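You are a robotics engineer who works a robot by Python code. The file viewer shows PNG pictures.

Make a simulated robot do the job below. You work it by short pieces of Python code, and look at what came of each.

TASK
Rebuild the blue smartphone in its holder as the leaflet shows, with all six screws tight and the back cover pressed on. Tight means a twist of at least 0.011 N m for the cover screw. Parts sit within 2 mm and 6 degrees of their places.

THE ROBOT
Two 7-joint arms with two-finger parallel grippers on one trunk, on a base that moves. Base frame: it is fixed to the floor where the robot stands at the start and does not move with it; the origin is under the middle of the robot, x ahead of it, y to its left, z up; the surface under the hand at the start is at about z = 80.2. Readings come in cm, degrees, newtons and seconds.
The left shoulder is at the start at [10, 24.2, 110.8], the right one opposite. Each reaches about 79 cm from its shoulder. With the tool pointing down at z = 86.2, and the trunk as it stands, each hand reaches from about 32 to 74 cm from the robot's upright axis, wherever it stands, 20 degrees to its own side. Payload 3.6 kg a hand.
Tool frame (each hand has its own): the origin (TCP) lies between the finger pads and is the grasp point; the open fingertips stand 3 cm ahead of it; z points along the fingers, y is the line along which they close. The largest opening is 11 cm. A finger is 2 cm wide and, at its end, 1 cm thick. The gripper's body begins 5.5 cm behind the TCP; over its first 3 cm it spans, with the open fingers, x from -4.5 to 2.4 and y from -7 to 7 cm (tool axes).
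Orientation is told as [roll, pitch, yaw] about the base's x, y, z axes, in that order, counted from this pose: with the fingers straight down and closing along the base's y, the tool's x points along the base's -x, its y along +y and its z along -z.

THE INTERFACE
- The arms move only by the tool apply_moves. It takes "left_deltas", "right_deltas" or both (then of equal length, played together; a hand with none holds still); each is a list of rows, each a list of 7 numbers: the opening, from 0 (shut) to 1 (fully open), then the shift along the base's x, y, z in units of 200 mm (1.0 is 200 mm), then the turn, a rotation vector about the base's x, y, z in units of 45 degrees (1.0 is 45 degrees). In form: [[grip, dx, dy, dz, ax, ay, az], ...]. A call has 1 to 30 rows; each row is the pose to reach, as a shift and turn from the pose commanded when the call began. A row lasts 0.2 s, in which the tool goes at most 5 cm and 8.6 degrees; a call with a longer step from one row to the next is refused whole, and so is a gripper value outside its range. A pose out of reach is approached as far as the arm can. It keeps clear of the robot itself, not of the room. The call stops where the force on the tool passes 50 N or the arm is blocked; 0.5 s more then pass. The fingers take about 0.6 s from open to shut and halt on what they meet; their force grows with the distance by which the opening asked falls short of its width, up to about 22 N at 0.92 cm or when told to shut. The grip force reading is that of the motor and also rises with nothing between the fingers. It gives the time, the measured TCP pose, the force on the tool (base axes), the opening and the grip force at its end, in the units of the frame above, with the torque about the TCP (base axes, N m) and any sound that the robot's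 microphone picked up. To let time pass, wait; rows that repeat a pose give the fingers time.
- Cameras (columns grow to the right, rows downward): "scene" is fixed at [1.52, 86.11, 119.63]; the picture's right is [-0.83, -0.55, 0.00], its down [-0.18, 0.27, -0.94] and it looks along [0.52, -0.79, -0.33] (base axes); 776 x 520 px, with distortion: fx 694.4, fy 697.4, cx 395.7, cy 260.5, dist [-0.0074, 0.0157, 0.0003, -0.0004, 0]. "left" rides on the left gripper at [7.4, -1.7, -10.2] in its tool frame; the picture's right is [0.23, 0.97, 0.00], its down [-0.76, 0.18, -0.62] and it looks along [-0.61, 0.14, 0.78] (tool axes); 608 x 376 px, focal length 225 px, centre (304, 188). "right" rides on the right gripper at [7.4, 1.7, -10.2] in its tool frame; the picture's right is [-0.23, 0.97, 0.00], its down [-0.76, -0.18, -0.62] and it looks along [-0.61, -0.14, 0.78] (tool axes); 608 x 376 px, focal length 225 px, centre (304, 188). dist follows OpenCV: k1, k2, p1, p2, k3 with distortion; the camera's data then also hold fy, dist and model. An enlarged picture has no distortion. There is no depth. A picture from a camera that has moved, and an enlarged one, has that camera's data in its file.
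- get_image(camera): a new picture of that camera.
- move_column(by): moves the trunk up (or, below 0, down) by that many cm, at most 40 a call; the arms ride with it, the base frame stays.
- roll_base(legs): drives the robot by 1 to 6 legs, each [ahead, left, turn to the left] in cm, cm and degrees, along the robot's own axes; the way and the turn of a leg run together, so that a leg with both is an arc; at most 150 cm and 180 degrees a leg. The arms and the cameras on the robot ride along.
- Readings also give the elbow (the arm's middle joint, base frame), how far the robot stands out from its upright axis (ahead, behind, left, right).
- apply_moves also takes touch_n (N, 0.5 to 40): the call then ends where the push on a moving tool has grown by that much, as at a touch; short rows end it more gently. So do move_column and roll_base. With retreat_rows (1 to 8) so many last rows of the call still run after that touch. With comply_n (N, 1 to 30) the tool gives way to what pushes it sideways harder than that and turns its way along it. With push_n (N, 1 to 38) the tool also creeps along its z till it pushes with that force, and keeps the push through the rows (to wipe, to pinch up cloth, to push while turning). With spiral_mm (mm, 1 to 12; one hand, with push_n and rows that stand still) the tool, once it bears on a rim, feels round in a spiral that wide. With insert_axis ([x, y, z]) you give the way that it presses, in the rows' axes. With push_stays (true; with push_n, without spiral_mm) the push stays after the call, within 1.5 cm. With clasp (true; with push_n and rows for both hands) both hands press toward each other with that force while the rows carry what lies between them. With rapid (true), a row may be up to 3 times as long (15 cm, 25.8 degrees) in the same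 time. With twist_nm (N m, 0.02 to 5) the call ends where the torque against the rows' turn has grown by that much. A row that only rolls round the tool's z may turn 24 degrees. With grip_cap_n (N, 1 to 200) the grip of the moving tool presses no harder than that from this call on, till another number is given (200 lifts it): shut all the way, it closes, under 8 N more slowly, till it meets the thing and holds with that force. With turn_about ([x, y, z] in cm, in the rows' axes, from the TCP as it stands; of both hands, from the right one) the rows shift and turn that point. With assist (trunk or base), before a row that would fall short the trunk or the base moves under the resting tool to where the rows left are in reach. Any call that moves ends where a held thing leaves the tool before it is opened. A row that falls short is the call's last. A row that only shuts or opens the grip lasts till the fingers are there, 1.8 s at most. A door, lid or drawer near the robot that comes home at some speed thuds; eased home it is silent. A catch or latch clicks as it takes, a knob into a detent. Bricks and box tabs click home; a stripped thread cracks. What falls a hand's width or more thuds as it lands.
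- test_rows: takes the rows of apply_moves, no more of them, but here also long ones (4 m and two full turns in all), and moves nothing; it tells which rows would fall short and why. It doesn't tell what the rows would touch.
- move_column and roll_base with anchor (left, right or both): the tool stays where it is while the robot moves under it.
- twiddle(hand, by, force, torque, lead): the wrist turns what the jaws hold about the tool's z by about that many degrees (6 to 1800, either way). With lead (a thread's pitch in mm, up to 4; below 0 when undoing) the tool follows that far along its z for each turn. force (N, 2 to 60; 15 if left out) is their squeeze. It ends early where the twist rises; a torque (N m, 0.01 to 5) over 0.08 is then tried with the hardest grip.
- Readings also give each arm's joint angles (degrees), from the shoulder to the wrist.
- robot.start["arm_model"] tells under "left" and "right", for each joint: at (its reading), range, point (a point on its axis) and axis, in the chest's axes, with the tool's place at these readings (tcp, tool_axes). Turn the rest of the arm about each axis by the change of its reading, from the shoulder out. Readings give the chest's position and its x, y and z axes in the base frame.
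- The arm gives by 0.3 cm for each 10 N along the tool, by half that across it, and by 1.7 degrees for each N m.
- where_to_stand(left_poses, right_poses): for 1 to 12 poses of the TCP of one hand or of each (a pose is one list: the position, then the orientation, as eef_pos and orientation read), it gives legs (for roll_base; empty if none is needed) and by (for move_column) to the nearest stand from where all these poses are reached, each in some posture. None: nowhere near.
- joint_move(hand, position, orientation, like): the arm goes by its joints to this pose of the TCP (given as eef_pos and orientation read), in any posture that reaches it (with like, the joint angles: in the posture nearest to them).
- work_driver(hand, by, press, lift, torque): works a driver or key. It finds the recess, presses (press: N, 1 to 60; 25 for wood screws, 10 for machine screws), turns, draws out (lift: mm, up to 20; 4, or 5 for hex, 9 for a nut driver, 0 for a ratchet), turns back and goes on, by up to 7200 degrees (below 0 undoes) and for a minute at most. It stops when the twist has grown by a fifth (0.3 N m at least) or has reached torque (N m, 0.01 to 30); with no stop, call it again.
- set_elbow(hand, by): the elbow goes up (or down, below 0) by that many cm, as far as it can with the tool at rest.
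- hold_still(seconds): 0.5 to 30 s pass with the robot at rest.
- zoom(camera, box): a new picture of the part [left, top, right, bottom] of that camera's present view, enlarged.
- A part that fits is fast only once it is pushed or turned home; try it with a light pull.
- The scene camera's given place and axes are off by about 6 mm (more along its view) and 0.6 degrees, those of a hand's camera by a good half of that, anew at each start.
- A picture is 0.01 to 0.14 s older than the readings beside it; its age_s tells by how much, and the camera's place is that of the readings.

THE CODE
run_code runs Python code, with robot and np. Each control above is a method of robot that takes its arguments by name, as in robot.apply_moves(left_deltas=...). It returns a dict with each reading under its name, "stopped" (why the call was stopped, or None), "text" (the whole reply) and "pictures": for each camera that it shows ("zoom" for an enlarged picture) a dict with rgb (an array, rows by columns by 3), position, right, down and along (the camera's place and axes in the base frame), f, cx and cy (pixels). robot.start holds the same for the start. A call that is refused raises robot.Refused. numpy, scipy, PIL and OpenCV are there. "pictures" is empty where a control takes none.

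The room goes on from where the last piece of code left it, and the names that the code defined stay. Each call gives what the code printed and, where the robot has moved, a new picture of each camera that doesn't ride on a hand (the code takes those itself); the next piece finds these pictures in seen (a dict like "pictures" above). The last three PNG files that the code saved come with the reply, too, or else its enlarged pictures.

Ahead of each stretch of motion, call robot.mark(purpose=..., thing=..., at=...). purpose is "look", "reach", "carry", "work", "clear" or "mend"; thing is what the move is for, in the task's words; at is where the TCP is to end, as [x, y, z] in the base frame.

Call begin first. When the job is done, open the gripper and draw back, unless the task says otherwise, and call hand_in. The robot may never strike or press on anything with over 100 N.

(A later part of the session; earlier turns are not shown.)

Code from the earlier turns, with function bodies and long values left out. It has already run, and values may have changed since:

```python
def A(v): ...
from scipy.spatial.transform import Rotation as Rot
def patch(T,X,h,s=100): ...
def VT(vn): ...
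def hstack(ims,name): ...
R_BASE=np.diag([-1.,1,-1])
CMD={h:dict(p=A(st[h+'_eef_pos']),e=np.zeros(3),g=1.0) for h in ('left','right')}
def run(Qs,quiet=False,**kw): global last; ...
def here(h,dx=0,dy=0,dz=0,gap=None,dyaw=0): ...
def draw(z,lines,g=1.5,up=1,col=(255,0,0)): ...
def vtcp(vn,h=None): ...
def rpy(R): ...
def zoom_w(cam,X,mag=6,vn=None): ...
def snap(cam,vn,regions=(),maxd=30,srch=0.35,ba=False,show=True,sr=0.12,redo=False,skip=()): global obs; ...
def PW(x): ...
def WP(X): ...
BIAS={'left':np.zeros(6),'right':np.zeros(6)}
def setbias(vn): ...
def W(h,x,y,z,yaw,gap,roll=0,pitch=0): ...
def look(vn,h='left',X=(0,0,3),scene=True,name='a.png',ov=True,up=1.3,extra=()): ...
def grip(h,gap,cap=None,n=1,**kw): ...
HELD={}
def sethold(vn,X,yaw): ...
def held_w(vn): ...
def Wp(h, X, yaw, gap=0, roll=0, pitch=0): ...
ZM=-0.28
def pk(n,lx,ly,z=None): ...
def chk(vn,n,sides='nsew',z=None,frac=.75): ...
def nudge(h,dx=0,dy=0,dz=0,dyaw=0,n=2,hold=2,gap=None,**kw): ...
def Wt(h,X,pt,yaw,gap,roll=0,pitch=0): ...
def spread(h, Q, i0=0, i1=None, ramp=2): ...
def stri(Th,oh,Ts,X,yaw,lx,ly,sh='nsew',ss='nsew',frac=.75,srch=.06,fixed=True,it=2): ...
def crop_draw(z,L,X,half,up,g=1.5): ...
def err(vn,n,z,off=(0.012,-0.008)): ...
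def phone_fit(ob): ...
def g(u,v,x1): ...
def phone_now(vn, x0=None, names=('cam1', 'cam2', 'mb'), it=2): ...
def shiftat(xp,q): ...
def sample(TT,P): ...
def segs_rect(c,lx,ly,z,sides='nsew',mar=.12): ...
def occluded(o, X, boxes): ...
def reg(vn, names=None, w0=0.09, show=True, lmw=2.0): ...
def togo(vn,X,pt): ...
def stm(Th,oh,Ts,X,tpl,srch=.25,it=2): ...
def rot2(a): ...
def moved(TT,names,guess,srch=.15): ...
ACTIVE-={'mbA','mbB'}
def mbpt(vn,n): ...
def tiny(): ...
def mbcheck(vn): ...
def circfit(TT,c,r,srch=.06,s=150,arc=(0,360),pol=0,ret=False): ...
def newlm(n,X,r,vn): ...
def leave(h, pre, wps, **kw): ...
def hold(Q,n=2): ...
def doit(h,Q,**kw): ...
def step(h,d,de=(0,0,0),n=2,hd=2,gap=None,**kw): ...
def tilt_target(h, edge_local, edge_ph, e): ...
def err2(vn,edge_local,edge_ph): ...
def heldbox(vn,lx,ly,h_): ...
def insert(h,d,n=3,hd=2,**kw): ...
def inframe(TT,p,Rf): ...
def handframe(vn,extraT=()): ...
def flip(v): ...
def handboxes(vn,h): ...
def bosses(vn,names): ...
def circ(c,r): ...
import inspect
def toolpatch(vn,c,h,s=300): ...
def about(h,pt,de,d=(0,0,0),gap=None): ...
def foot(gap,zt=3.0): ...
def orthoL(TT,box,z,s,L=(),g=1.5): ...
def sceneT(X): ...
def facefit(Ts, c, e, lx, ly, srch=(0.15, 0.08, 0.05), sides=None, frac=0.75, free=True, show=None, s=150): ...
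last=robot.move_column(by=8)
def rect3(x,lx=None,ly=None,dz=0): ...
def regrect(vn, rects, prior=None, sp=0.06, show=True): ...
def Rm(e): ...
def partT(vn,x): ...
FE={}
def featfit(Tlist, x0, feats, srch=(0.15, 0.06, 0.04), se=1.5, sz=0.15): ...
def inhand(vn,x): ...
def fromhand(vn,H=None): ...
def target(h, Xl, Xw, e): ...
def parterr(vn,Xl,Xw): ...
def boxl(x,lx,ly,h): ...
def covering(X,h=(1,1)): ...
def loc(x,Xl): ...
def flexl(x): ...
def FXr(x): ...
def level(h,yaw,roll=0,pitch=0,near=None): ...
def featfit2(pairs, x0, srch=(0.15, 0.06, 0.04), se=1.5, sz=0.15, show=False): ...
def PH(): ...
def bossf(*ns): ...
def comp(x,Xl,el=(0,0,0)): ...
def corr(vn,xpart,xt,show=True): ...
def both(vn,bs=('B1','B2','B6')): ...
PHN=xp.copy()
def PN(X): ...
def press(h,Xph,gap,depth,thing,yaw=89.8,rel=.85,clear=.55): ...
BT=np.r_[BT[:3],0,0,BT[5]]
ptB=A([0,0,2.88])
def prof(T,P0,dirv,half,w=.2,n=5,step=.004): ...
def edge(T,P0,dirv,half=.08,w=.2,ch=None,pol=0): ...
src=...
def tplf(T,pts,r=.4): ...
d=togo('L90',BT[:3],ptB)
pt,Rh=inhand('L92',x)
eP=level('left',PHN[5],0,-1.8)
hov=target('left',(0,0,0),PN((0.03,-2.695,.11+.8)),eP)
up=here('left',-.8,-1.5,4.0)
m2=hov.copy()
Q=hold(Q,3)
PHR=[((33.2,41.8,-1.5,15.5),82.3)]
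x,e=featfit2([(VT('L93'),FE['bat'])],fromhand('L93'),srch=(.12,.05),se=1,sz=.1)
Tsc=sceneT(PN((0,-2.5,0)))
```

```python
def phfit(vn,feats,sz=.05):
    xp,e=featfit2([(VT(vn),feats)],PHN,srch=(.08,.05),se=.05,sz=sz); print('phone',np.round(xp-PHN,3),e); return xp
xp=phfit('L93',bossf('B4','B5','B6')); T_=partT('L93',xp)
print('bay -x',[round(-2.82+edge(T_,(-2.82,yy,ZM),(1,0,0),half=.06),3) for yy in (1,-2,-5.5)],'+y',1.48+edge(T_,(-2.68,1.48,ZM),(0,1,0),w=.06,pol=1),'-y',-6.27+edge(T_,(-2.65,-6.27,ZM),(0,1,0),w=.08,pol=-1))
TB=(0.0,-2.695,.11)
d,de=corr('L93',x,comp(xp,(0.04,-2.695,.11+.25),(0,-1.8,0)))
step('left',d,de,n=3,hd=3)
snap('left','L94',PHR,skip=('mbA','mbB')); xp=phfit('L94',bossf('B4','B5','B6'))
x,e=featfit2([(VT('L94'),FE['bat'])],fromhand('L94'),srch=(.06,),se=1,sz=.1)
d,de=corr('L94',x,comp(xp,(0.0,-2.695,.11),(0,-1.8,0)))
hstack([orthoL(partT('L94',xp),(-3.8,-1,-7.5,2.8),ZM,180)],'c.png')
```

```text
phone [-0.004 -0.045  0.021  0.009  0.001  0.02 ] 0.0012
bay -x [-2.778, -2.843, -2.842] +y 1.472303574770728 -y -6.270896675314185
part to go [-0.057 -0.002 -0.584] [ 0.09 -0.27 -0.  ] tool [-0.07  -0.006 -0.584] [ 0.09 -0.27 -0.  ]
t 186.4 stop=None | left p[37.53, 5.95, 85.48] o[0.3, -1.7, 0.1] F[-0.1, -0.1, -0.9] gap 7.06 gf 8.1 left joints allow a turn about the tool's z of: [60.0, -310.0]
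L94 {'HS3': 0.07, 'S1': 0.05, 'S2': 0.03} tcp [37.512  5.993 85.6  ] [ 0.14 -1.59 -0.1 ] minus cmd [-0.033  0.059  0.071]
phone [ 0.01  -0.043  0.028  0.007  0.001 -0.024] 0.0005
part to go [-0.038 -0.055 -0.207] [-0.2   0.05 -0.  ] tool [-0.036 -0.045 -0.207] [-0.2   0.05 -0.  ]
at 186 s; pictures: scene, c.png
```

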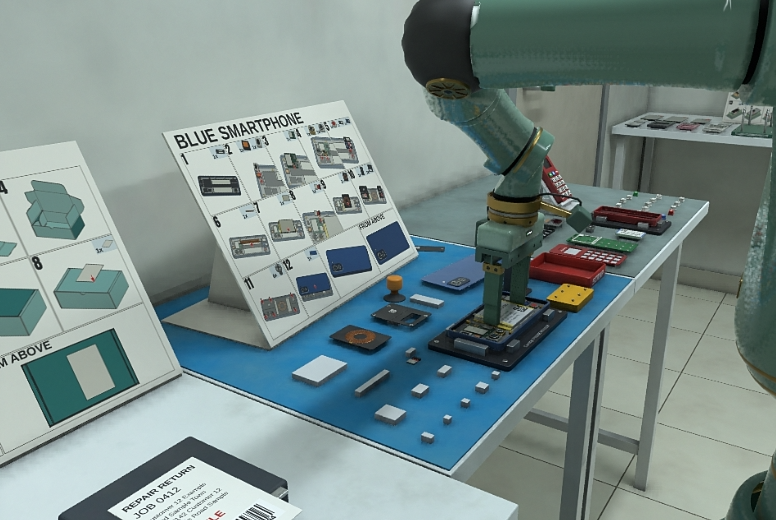

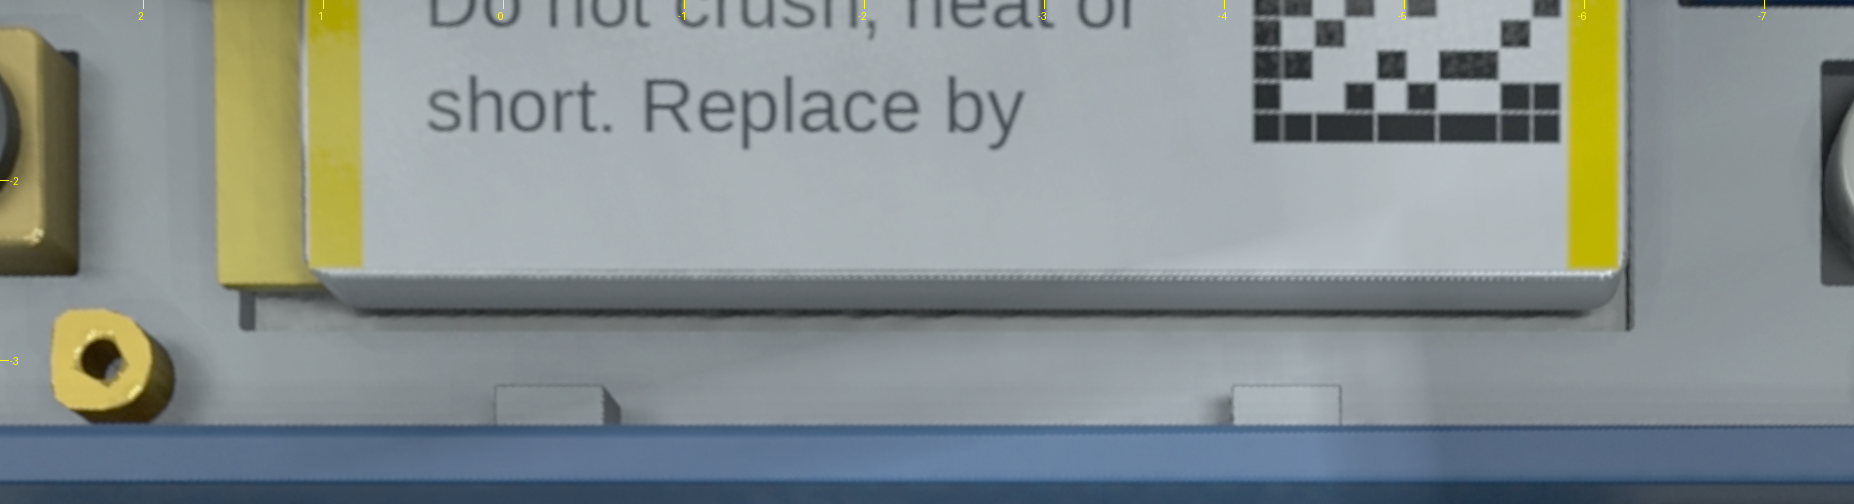

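```python
a=here('left'); b=a.copy(); b[:3]+=[0.0,-.05,-.18]; b[3]+=.1; m=b.copy(); m[2]=a[2]-.01
run({'left':A([m,m,(m+b)/2,b,b,b,b])}); print(last.get('left_mean force'),last['left_ft_torque'])
def batchk(vn):
    global x,xp
    snap('left',vn,PHR,skip=('mbA','mbB')); xp=phfit(vn,bossf('B4','B5','B6'))
    x,e=featfit2([(VT(vn),FE['bat'])],fromhand(vn),srch=(.06,),se=1,sz=.1); print('slip',np.round(x-fromhand(vn),3))
    corr(vn,x,comp(xp,(0.0,-2.695,.11),(0,-1.8,0)))
    hstack([orthoL(partT(vn,xp),(-3.8,-1,-7.5,2.8),ZM,180)],'c.png')
batchk('L95')
```

```text
t 187.9 stop=None | left p[37.49, 6.01, 85.44] o[0.3, -1.7, 0.1] F[0.4, 0.2, -0.4] gap 7.06 gf 8.6 left joints allow a turn about the tool's z of: [60.0, -310.0]
[0.4, 0.46, -0.11] [0.0, 0.03, -0.01]
L95 {'HS4': 0.03, 'S1': 0.04, 'S2': 0.06} tcp [37.478  5.833 85.398] [ 0.12 -1.58 -0.05] minus cmd [-0.067 -0.052  0.05 ]
phone [-0.011 -0.067  0.088  0.021  0.002 -0.119] 0.0013
slip [ 0.001  0.001  0.001 -0.038  0.336 -0.023]
part to go [-0.029  0.083  0.05 ] [-0.08 -0.37 -0.12] tool [-0.048  0.088  0.05 ] [-0.08 -0.37 -0.12]
at 188 s; pictures: scene, c.png
```

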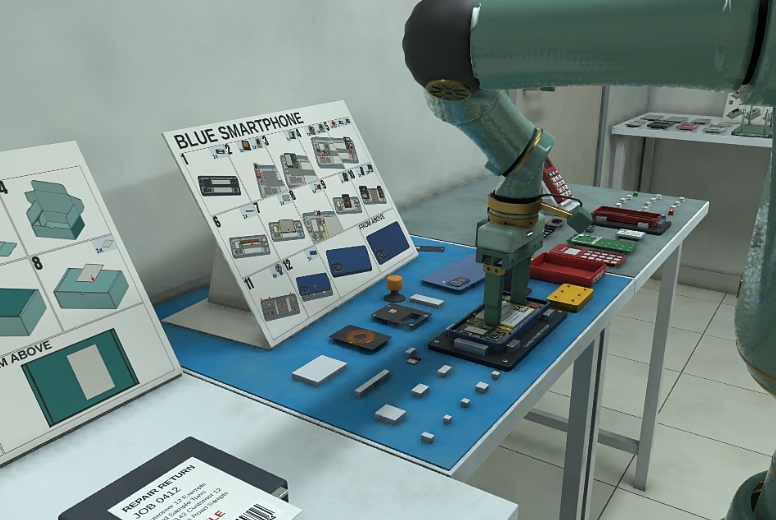

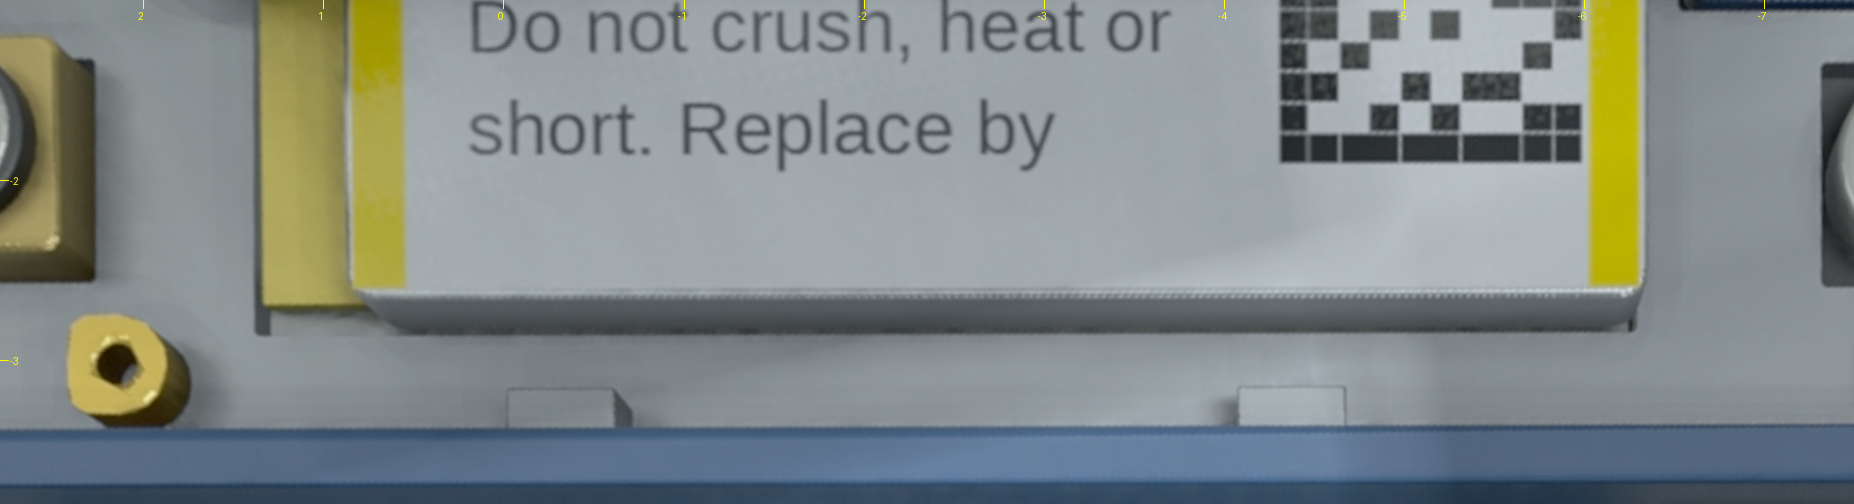

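```python
x93=phfit('L93',bossf('B4','B5','B6')); x94=phfit('L94',bossf('B4','B5','B6'))
for v,xq in (('L93',x93),('L94',x94)):
    T_=partT(v,xq)
    for c_,r in (((-1.9,4.655,.25),.22),((-1.9,3.005,.25),.17),((-1.95,-7.945,-.06),.39)): print(v,[np.round(q,3) for q in circfit(T_,c_,r,srch=.08)])
T_=partT('L93',x93)
FE['ph']=tplf(T_,[(-3.1,5.85,0),(-3.1,2.1,0),(-3.1,-7.95,0)],.26)+tplf(T_,[(-1.9,4.655,.25),(-1.9,3.005,.25),(-1.95,-7.945,-.06)],.45)+tplf(T_,[(-2.82,1.475,ZM),(-2.575,-7.32,ZM),(-2.575,-8.57,ZM)],.13)
for v in ('L94','L95'):
    xp,e=featfit2([(VT(v),FE['ph'])],PHN,srch=(.1,.05),se=.05,sz=.05,show=True); print(np.round(xp-PHN,3),e)
corr('L95',x,comp(xp,(0.0,-2.695,.11),(0,-1.8,0)))
hstack([orthoL(partT('L95',xp),(-3.8,-1,-7.5,2.8),ZM,180)],'c.png')
```

```text
phone [-0.004 -0.045  0.021  0.009  0.001  0.02 ] 0.0012
phone [ 0.01  -0.043  0.028  0.007  0.001 -0.024] 0.0005
L93 [array([-1.9  ,  4.653,  0.25 ]), np.float64(0.222), np.float64(0.007), np.int64(60)]
L93 [array([-1.913,  2.985,  0.25 ]), np.float64(0.157), np.float64(0.004), np.int64(54)]
L93 [array([-1.965, -7.969, -0.06 ]), np.float64(0.394), np.float64(0.001), np.int64(60)]
L94 [array([-1.9  ,  4.647,  0.25 ]), np.float64(0.225), np.float64(0.007), np.int64(60)]
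L94 [array([-1.902,  3.   ,  0.25 ]), np.float64(0.164), np.float64(0.008), np.int64(58)]
L94 [array([-1.967, -7.968, -0.06 ]), np.float64(0.394), np.float64(0.001), np.int64(60)]
res [ 0.001  0.001  0.001  0.001  0.001 -0.001 -0.001 -0.    -0.001 -0.001
 -0.002  0.    -0.    -0.     0.    -0.     0.     0.   ]
[ 0.01  -0.044  0.022  0.002  0.003 -0.026] 0.0007
res [ 0.001  0.001  0.001  0.002  0.001 -0.001 -0.001 -0.001  0.    -0.001
 -0.002  0.    -0.003 -0.     0.001  0.     0.     0.   ]
[ 0.011 -0.089 -0.041  0.     0.002  0.043] 0.001
part to go [ 0.     0.061 -0.077] [-0.1  -0.37  0.04] tool [-0.018  0.067 -0.078] [-0.1  -0.37  0.04]
at 188 s; pictures: c.png
```

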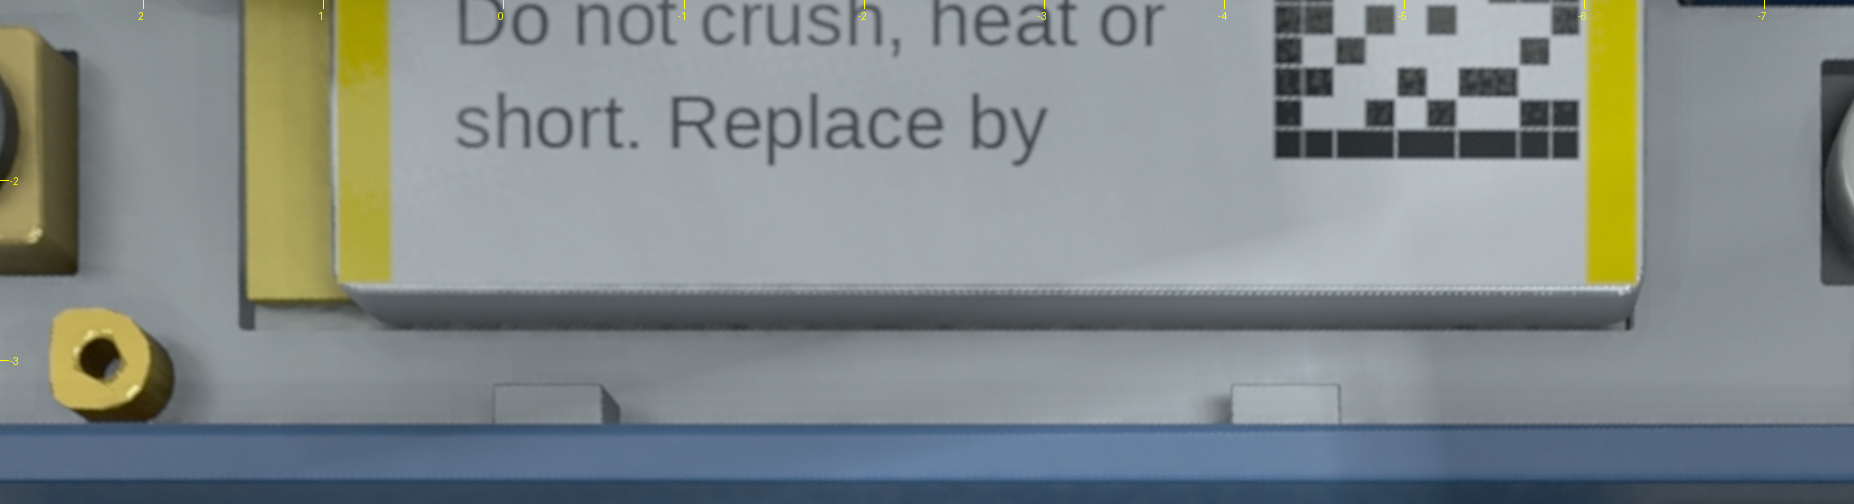

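```python
def batchk(vn,tg=(0.0,-2.695,.11),el=(0,-1.8,0)):
    global x,xp
    snap('left',vn,PHR,skip=('mbA','mbB'),show=False); xp=phfit(vn,FE['ph'])
    x,e=featfit2([(VT(vn),FE['bat'])],fromhand(vn),srch=(.06,),se=1,sz=.1); print('slip',np.round(x-fromhand(vn),3))
    corr(vn,x,comp(xp,tg,el))
    hstack([orthoL(partT(vn,xp),(-3.8,-1,-7.5,2.8),ZM,180)],'c.png')
run({'left':A([here('left',0,.03,0),here('left',0,.05,-.01)]+[here('left',0,.05,-.04)]*3)}); print(last.get('left_mean force'),last['left_ft_torque'])
batchk('L96')
```

```text
t 189.0 stop=None | left p[37.49, 6.06, 85.41] o[0.1, -1.6, 0.1] F[0.3, -1.5, 1.2] gap 7.06 gf 8.5 left joints allow a turn about the tool's z of: [60.0, -310.0]
[-0.31, -1.84, 1.29] [-0.14, 0.01, 0.03]
phone [ 0.014 -0.075 -0.023  0.002  0.002  0.002] 0.0007
slip [ 0.002  0.001 -0.    -0.038  0.34  -0.025]
part to go [ 0.001  0.018 -0.048] [ 0.03 -0.32  0.03] tool [-0.015  0.016 -0.048] [ 0.03 -0.32  0.03]
at 189 s; pictures: scene, c.png
```

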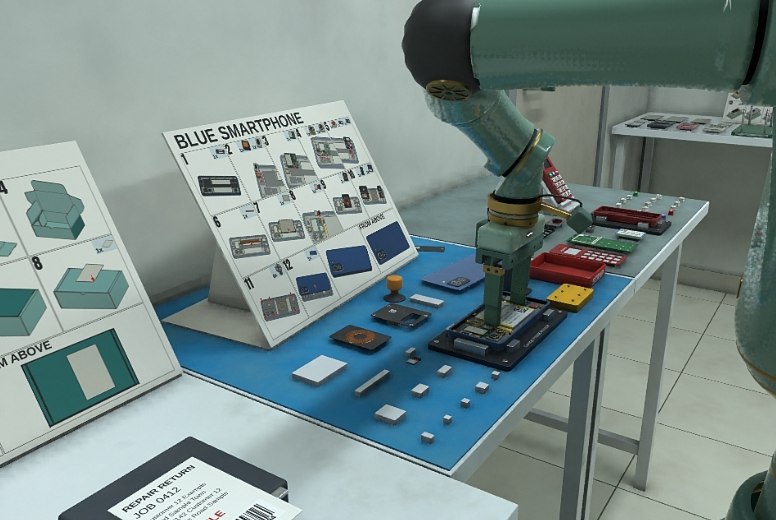

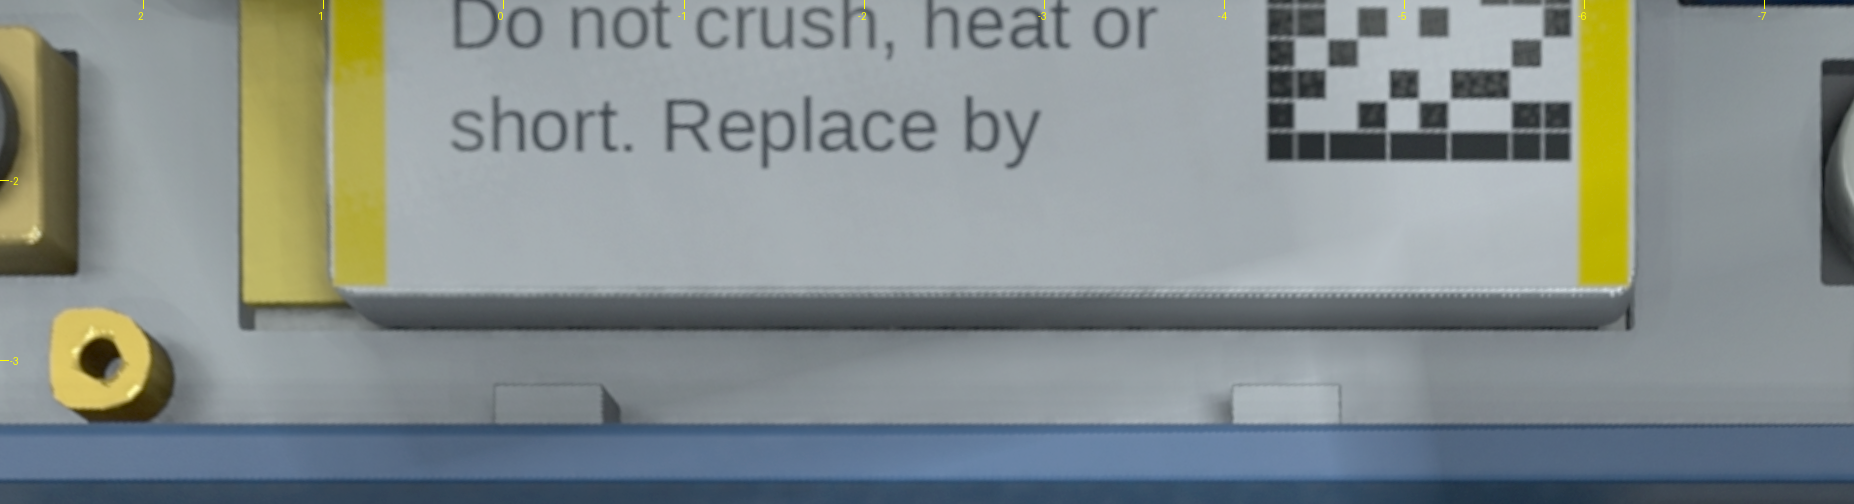

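```python
robot.mark(purpose='clear',thing='battery',at=CMD['left']['p'].tolist())
run({'left':A([here('left',0,-.01,0.01,gap=7.55)]*2)},grip_cap_n=200); print(last.get('left_mean force'))
snap('left','L97',PHR,skip=('mbA','mbB'),show=False); xp=phfit('L97',FE['ph'])
x,e=featfit2([(VT('L97'),FE['bat'])],comp(xp,(0,-2.695,0)),srch=(.12,.06),se=3,sz=.3); corr('L97',x,comp(xp,(0,-2.695,0)))
hstack([orthoL(partT('L97',xp),(-3.8,3.8,-7.5,2.8),ZM,120)],'c.png')
Tsc=sceneT(PN((0,-2.5,0))); hstack([draw(Tsc[0],[],up=2.)],'b.png')
```

```text
t 189.8 stop=None | left p[37.58, 5.98, 85.34] o[0.1, -1.6, 0.1] F[0.4, 1.1, 2.3] gap 7.52 gf 0.1 left joints allow a turn about the tool's z of: [60.0, -310.0]
None
phone [0. 0. 0. 0. 0. 0.] nan
part to go [-0.016  0.094 -0.038] [-0.08  0.04  0.02] tool [-0.014  0.098 -0.038] [-0.07  0.04  0.02]
at 190 s; pictures: scene, c.png, b.png
```

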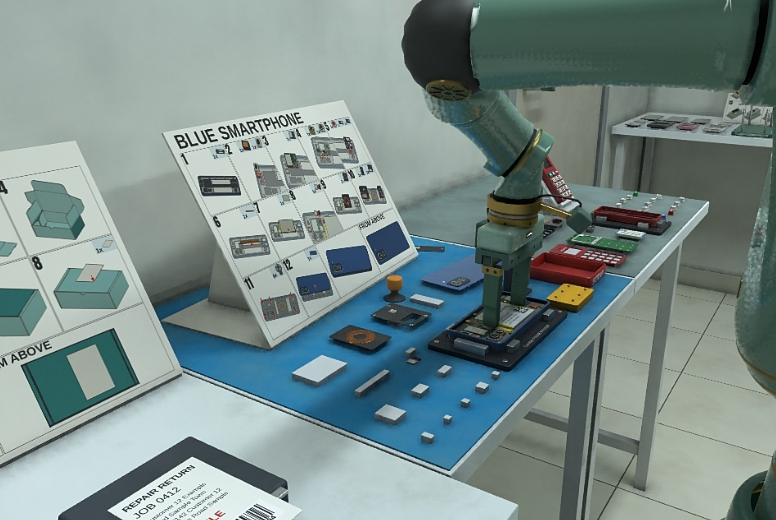

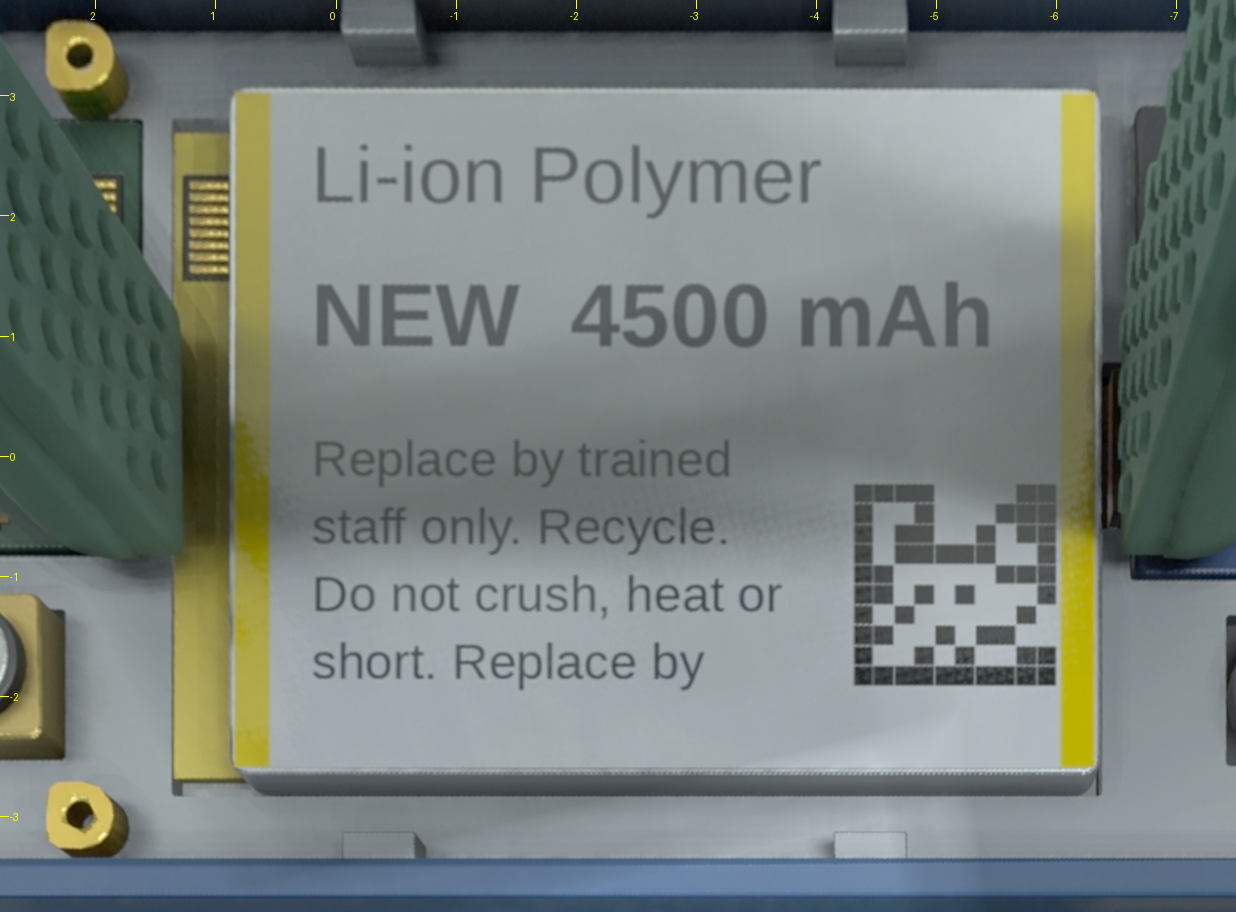

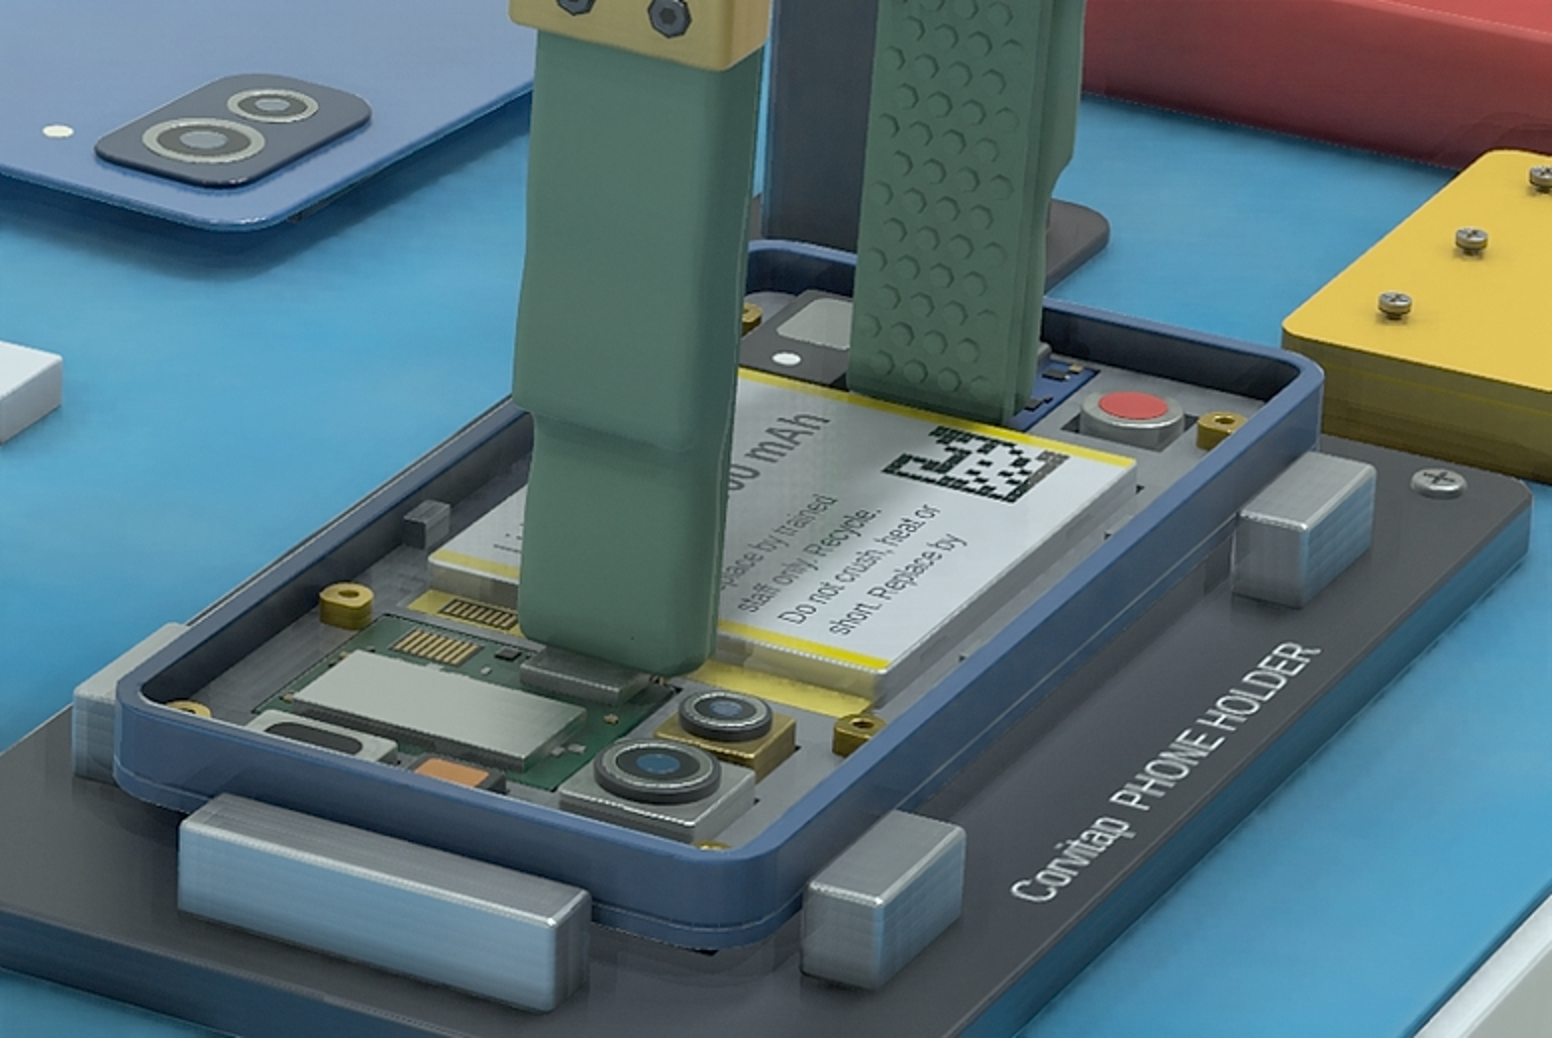

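```python
def phfit(vn,feats=None,sz=.05):
    xp,e=featfit2([(VT(vn),feats or FE['ph'])],PHN,srch=(.2,.06),se=.05,sz=sz); print('phone',np.round(xp-PHN,3),e); return xp
def relp(x,xp): return np.r_[Rm(xp[3:6]).T@(x[:3]-xp[:3]),Rot.from_matrix(Rm(xp[3:6]).T@Rm(x[3:6])).as_euler('xyz',degrees=True)]
xp=phfit('L97'); print(np.round(relp(x,xp),3)); HELD.pop('left')
PHN[1]-=.05
BIAS['left']=A([0.06,-0.03,-0.06,0.15,0,0.1])
robot.mark(purpose='work',thing='battery',at=PN((0,-2.7,3)).tolist())
top=W('left',*PN((0,-2.695,3.6)),PHN[5],3.0); u=top.copy(); u[6]=7.55
Q=A([here('left',0,0,.3),u,top,top,top]+[top-[0,0,z,0,0,0,0] for z in (.3,.55,.8,1.0,1.15,1.15,1.15)])
doit('left',Q); print(last.get('left_mean force'),last['left_ft_torque'],'HEARD',last.get('heard'))
snap('left','L98',PHR,skip=('mbA','mbB'),show=False); xp=phfit('L98')
x,e=featfit2([(VT('L98'),FE['bat'])],comp(xp,(0,-2.695,0)),srch=(.12,.06),se=3,sz=.3); print(np.round(relp(x,xp),3),e); tiny()
```

```text
phone [ 0.003 -0.101 -0.007  0.012  0.004  0.031] 0.0013
[ 0.011 -2.688  0.046  0.063 -0.04  -0.046]
t 192.9 stop=None | left p[37.67, 5.96, 85.53] o[0.0, 0.0, 0.2] F[-2.1, 4.1, 17.1] gap 2.98 gf 0.0 left joints allow a turn about the tool's z of: [60.0, -320.0]
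[-1.71, 3.07, 17.35] [0.06, 0.07, -0.01] HEARD None
phone [ 0.002 -0.029  0.037  0.019  0.006 -0.015] 0.0014
[ 0.027 -2.706  0.028  0.042  0.127 -0.036] 0.0001
at 193 s; pictures: scene, n.png
```

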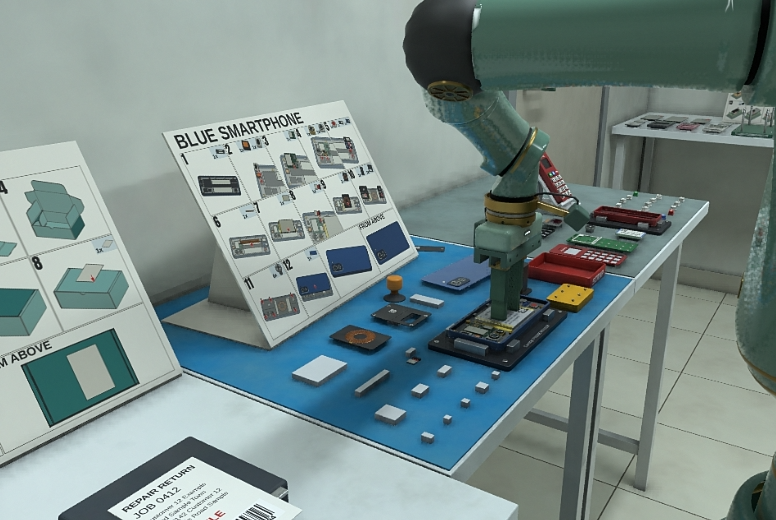

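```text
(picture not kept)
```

```python
Xc=A([42.7,20.8,80.42]); print(covering(Xc,(.7,1)))
Tsn=sceneT(Xc); z=zoom_w('scene',Xc)
hstack([crop_draw(z,[],Xc+[.3,-.3,0],(90,70),7)],'a.png')
bx=(41.5,45,18.2,22.4)
hstack([orthoL(VT('L0'),bx,80.42,150),orthoL(Tsn,bx,80.42,150),orthoL(VT('L70'),bx,80.42,150)],'b.png')
hstack([orthoL(partT('L98',xp),(0,4,0,4),-.33,200),orthoL(partT('L97',phfit('L97')),(0,4,0,4),-.33,200)],'c.png')
```

```text
[('L0', [27.0, 21.0, 124.0]), ('L1', [22.0, 21.0, 124.0]), ('L93', [30.0, 4.0, 97.0]), ('L98', [30.0, 4.0, 96.0])]
phone [ 0.003 -0.051 -0.007  0.012  0.004  0.031] 0.0013
at 193 s; pictures: a.png, b.png, c.png
```

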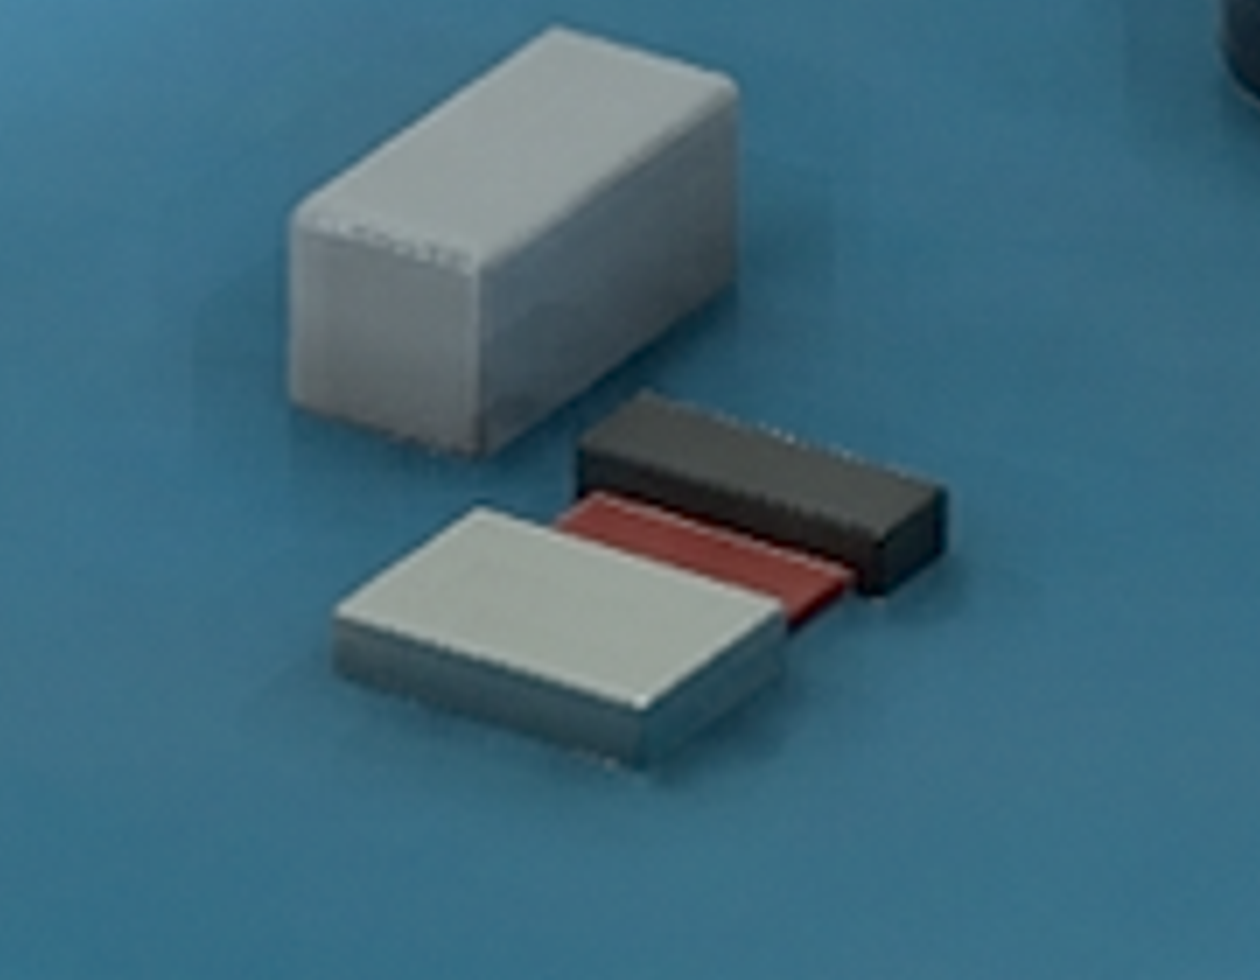

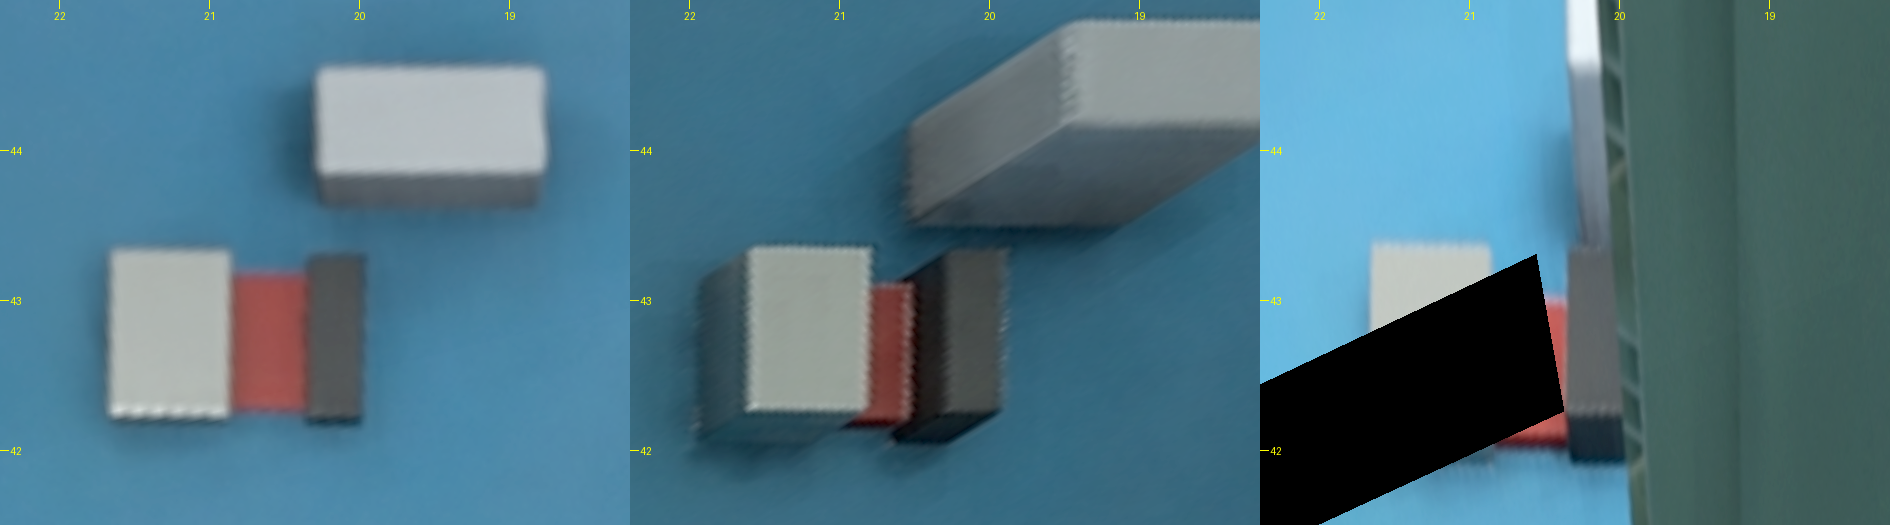

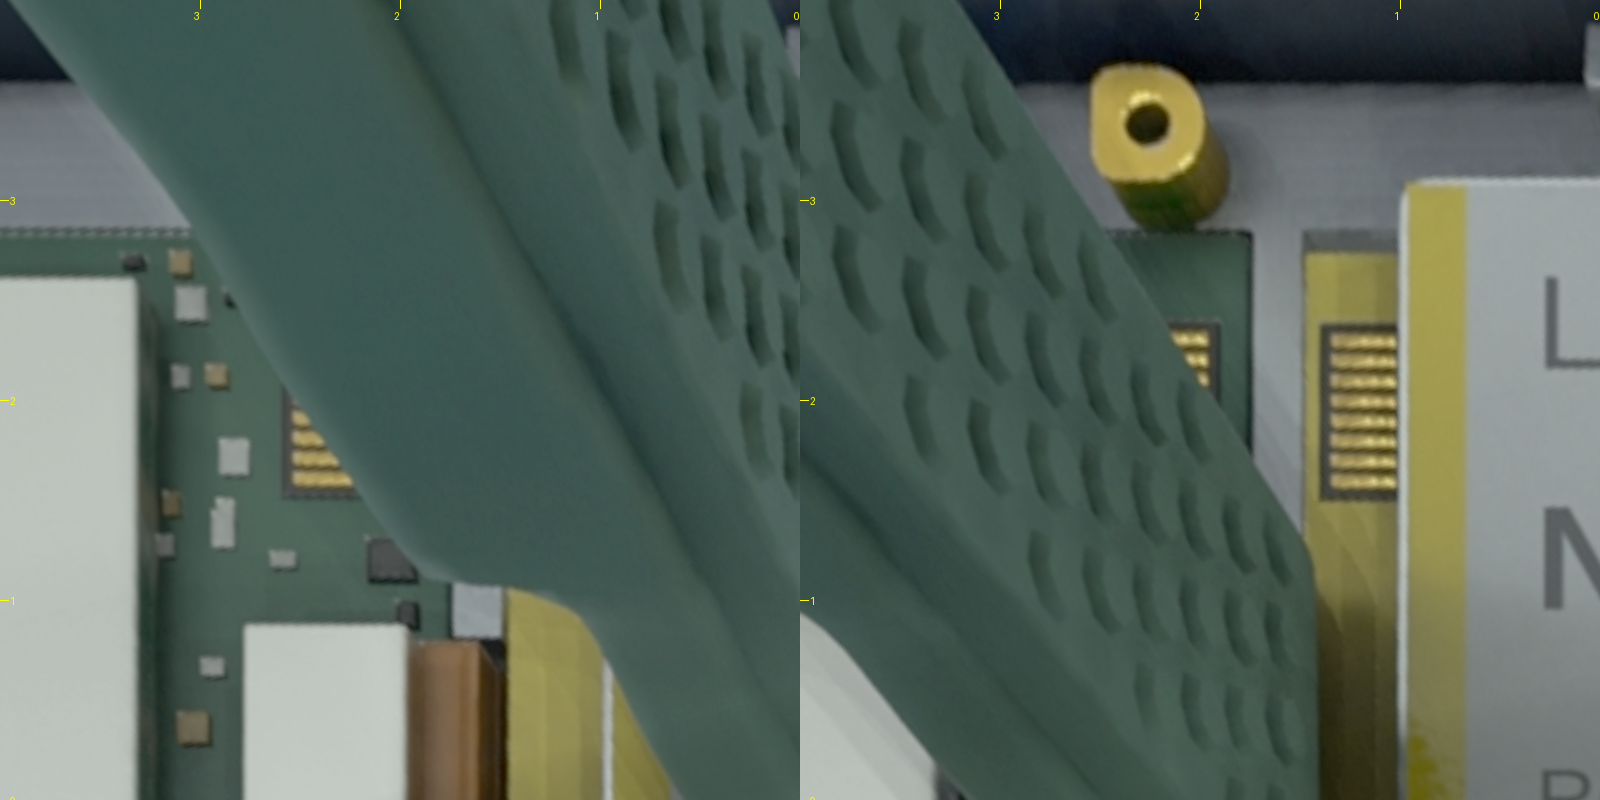

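```python
FE['bc']=[('r',A([0,.45]),1.1,.8,'nsew',.7),('r',A([0,-.65]),1.1,.4,'ne',.6)]
BC,e=featfit2([(VT('L0'),FE['bc']),(VT('L1'),FE['bc']),(Tsn,FE['bc'])],A([42.785,20.81,80.44,0,0,-.7]),srch=(.08,.05),se=.1,sz=.1); print(np.round(BC,3),e)
ptC=A([-.3,0,2.86]); BIAS['left']=A([0.08,-0.05,-0.05,0.15,0,0.1])
pre=Wt('left',BC[:3],ptC+[0,0,1.2],BC[5],2.4)
mid=pre.copy(); mid[:3]+=[-.3,-1.0,3.2]
up=here('left',.5,1.5,2.9,gap=2.4)
Q=leave('left',[(0,0,.6),(0,0,1.3)],[up,mid,pre]); Q=spread('left',Q,2,len(Q)-2)
Q=hold(Q,2); print(len(Q),np.round(Q[:,[0,1,2,5,6]],1))
robot.mark(purpose='reach',thing='battery connector',at=(pre[:3]-[0,0,1.2]).tolist())
doit('left',Q,grip_cap_n=200)
snap('left','L99',[((41.5,45,18.2,22.4),80.4)])
def bcl(x): return [rect3(np.r_[loc(x,(0,.45,0)),x[3:6],1.1,.8]),rect3(np.r_[loc(x,(0,-.65,0)),x[3:6],1.1,.4])]
look('L99',X=(0,0,4),extra=bcl(BC))
```

```text
[ 4.2756e+01  2.0818e+01  8.0454e+01  1.8000e-02 -1.1000e-02 -8.7200e-01] 0.0049
13 [[37.6  5.9 85.4 -0.1  3. ]
 [37.6  5.9 86.1 -0.1  3. ]
 [37.8  6.6 86.8 -0.2  2.7]
 [38.4  8.4 87.6 -0.3  2.4]
 [39.2 10.8 87.7 -0.4  2.4]
 [40.1 13.3 87.7 -0.5  2.4]
 [40.9 15.8 87.7 -0.6  2.4]
 [41.7 18.3 87.6 -0.7  2.4]
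 [42.3 20.1 86.6 -0.8  2.4]
 [42.5 20.6 85.2 -0.8  2.4]
 [42.5 20.8 84.5 -0.8  2.4]
 [42.5 20.8 84.5 -0.8  2.4]
 [42.5 20.8 84.5 -0.8  2.4]]
t 195.6 stop=None | left p[42.6, 20.88, 84.5] o[0.0, 0.3, -1.0] F[0.3, 0.3, -0.3] gap 2.46 gf 0.2 left joints allow a turn about the tool's z of: [40.0, -340.0]
L99 {'HS1': 0.0, 'P3': 0.04, 'P4': 0.05} tcp [42.574 20.776 84.498] [-0.13  0.14 -1.09] minus cmd [0.037 0.003 0.034]
at 196 s; pictures: scene, a.png
```

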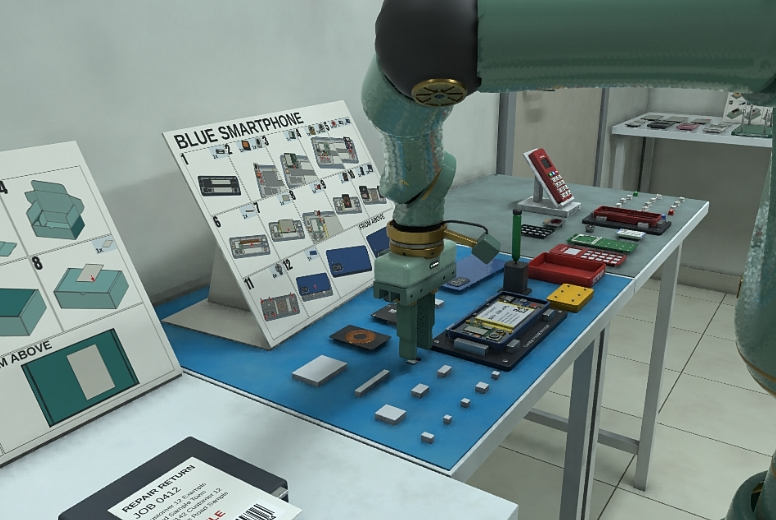

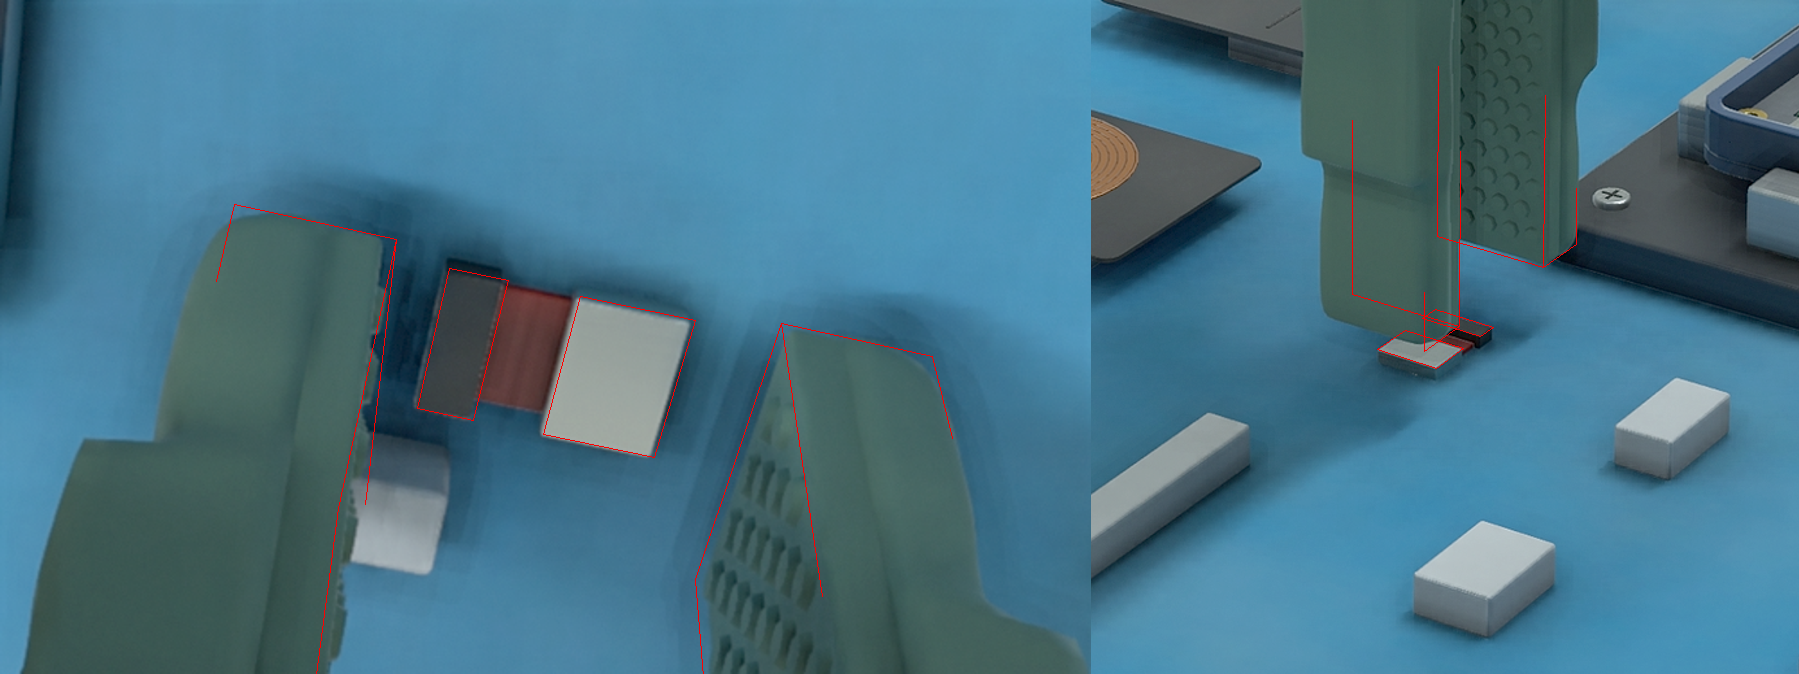

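```python
FE['bch']=[('r',A([0,.45]),1.1,.8,'nsew',.7),('r',A([0,-.65]),1.1,.4,'nw',.6)]
x,e=featfit2([(VT('L99'),FE['bch'])],BC,srch=(.08,.04),se=.1,sz=.005,show=True); print(np.round(x-BC,3),e)
d=togo('L99',x[:3],ptC); dy=x[5]-rpy(vtcp('L99')[1])[2]
step('left',d+[0,0,.04],de=(0,-.1,dy),n=3,hd=3,gap=2.1)
snap('left','L100',[((41.5,45,18.2,22.4),80.4)])
x,e=featfit2([(VT('L100'),FE['bch'])],BC,srch=(.1,.04),se=.1,sz=.005); print(np.round(x-BC,3),e)
togo('L100',x[:3],ptC)
look('L100',X=(0,0,3),extra=bcl(x))
```

```text
res [-0.002 -0.002 -0.005 -0.005  0.001  0.001  0.001  0.002  0.002 -0.001
  0.008 -0.   ]
[ 0.018 -0.032 -0.    -0.003  0.004  0.197] 0.0016
in tool [-0.211  0.023  4.044] to go [-0.092  0.022 -1.183]
t 196.9 stop=None | left p[42.51, 20.86, 83.4] o[0.3, -0.1, -0.5] F[0.5, 0.5, 0.6] gap 2.06 gf 0.1 left joints allow a turn about the tool's z of: [40.0, -340.0]
L100 {'HS1': 0.0, 'P3': 0.05, 'P4': 0.04} tcp [42.413 20.832 83.355] [ 0.17 -0.16 -0.6 ] minus cmd [-0.032  0.038  0.034]
[ 0.017 -0.029 -0.    -0.006  0.005  0.115] 0.0015
in tool [-0.353 -0.048  2.902] to go [ 0.053 -0.049 -0.042]
at 197 s; pictures: scene, a.png
```

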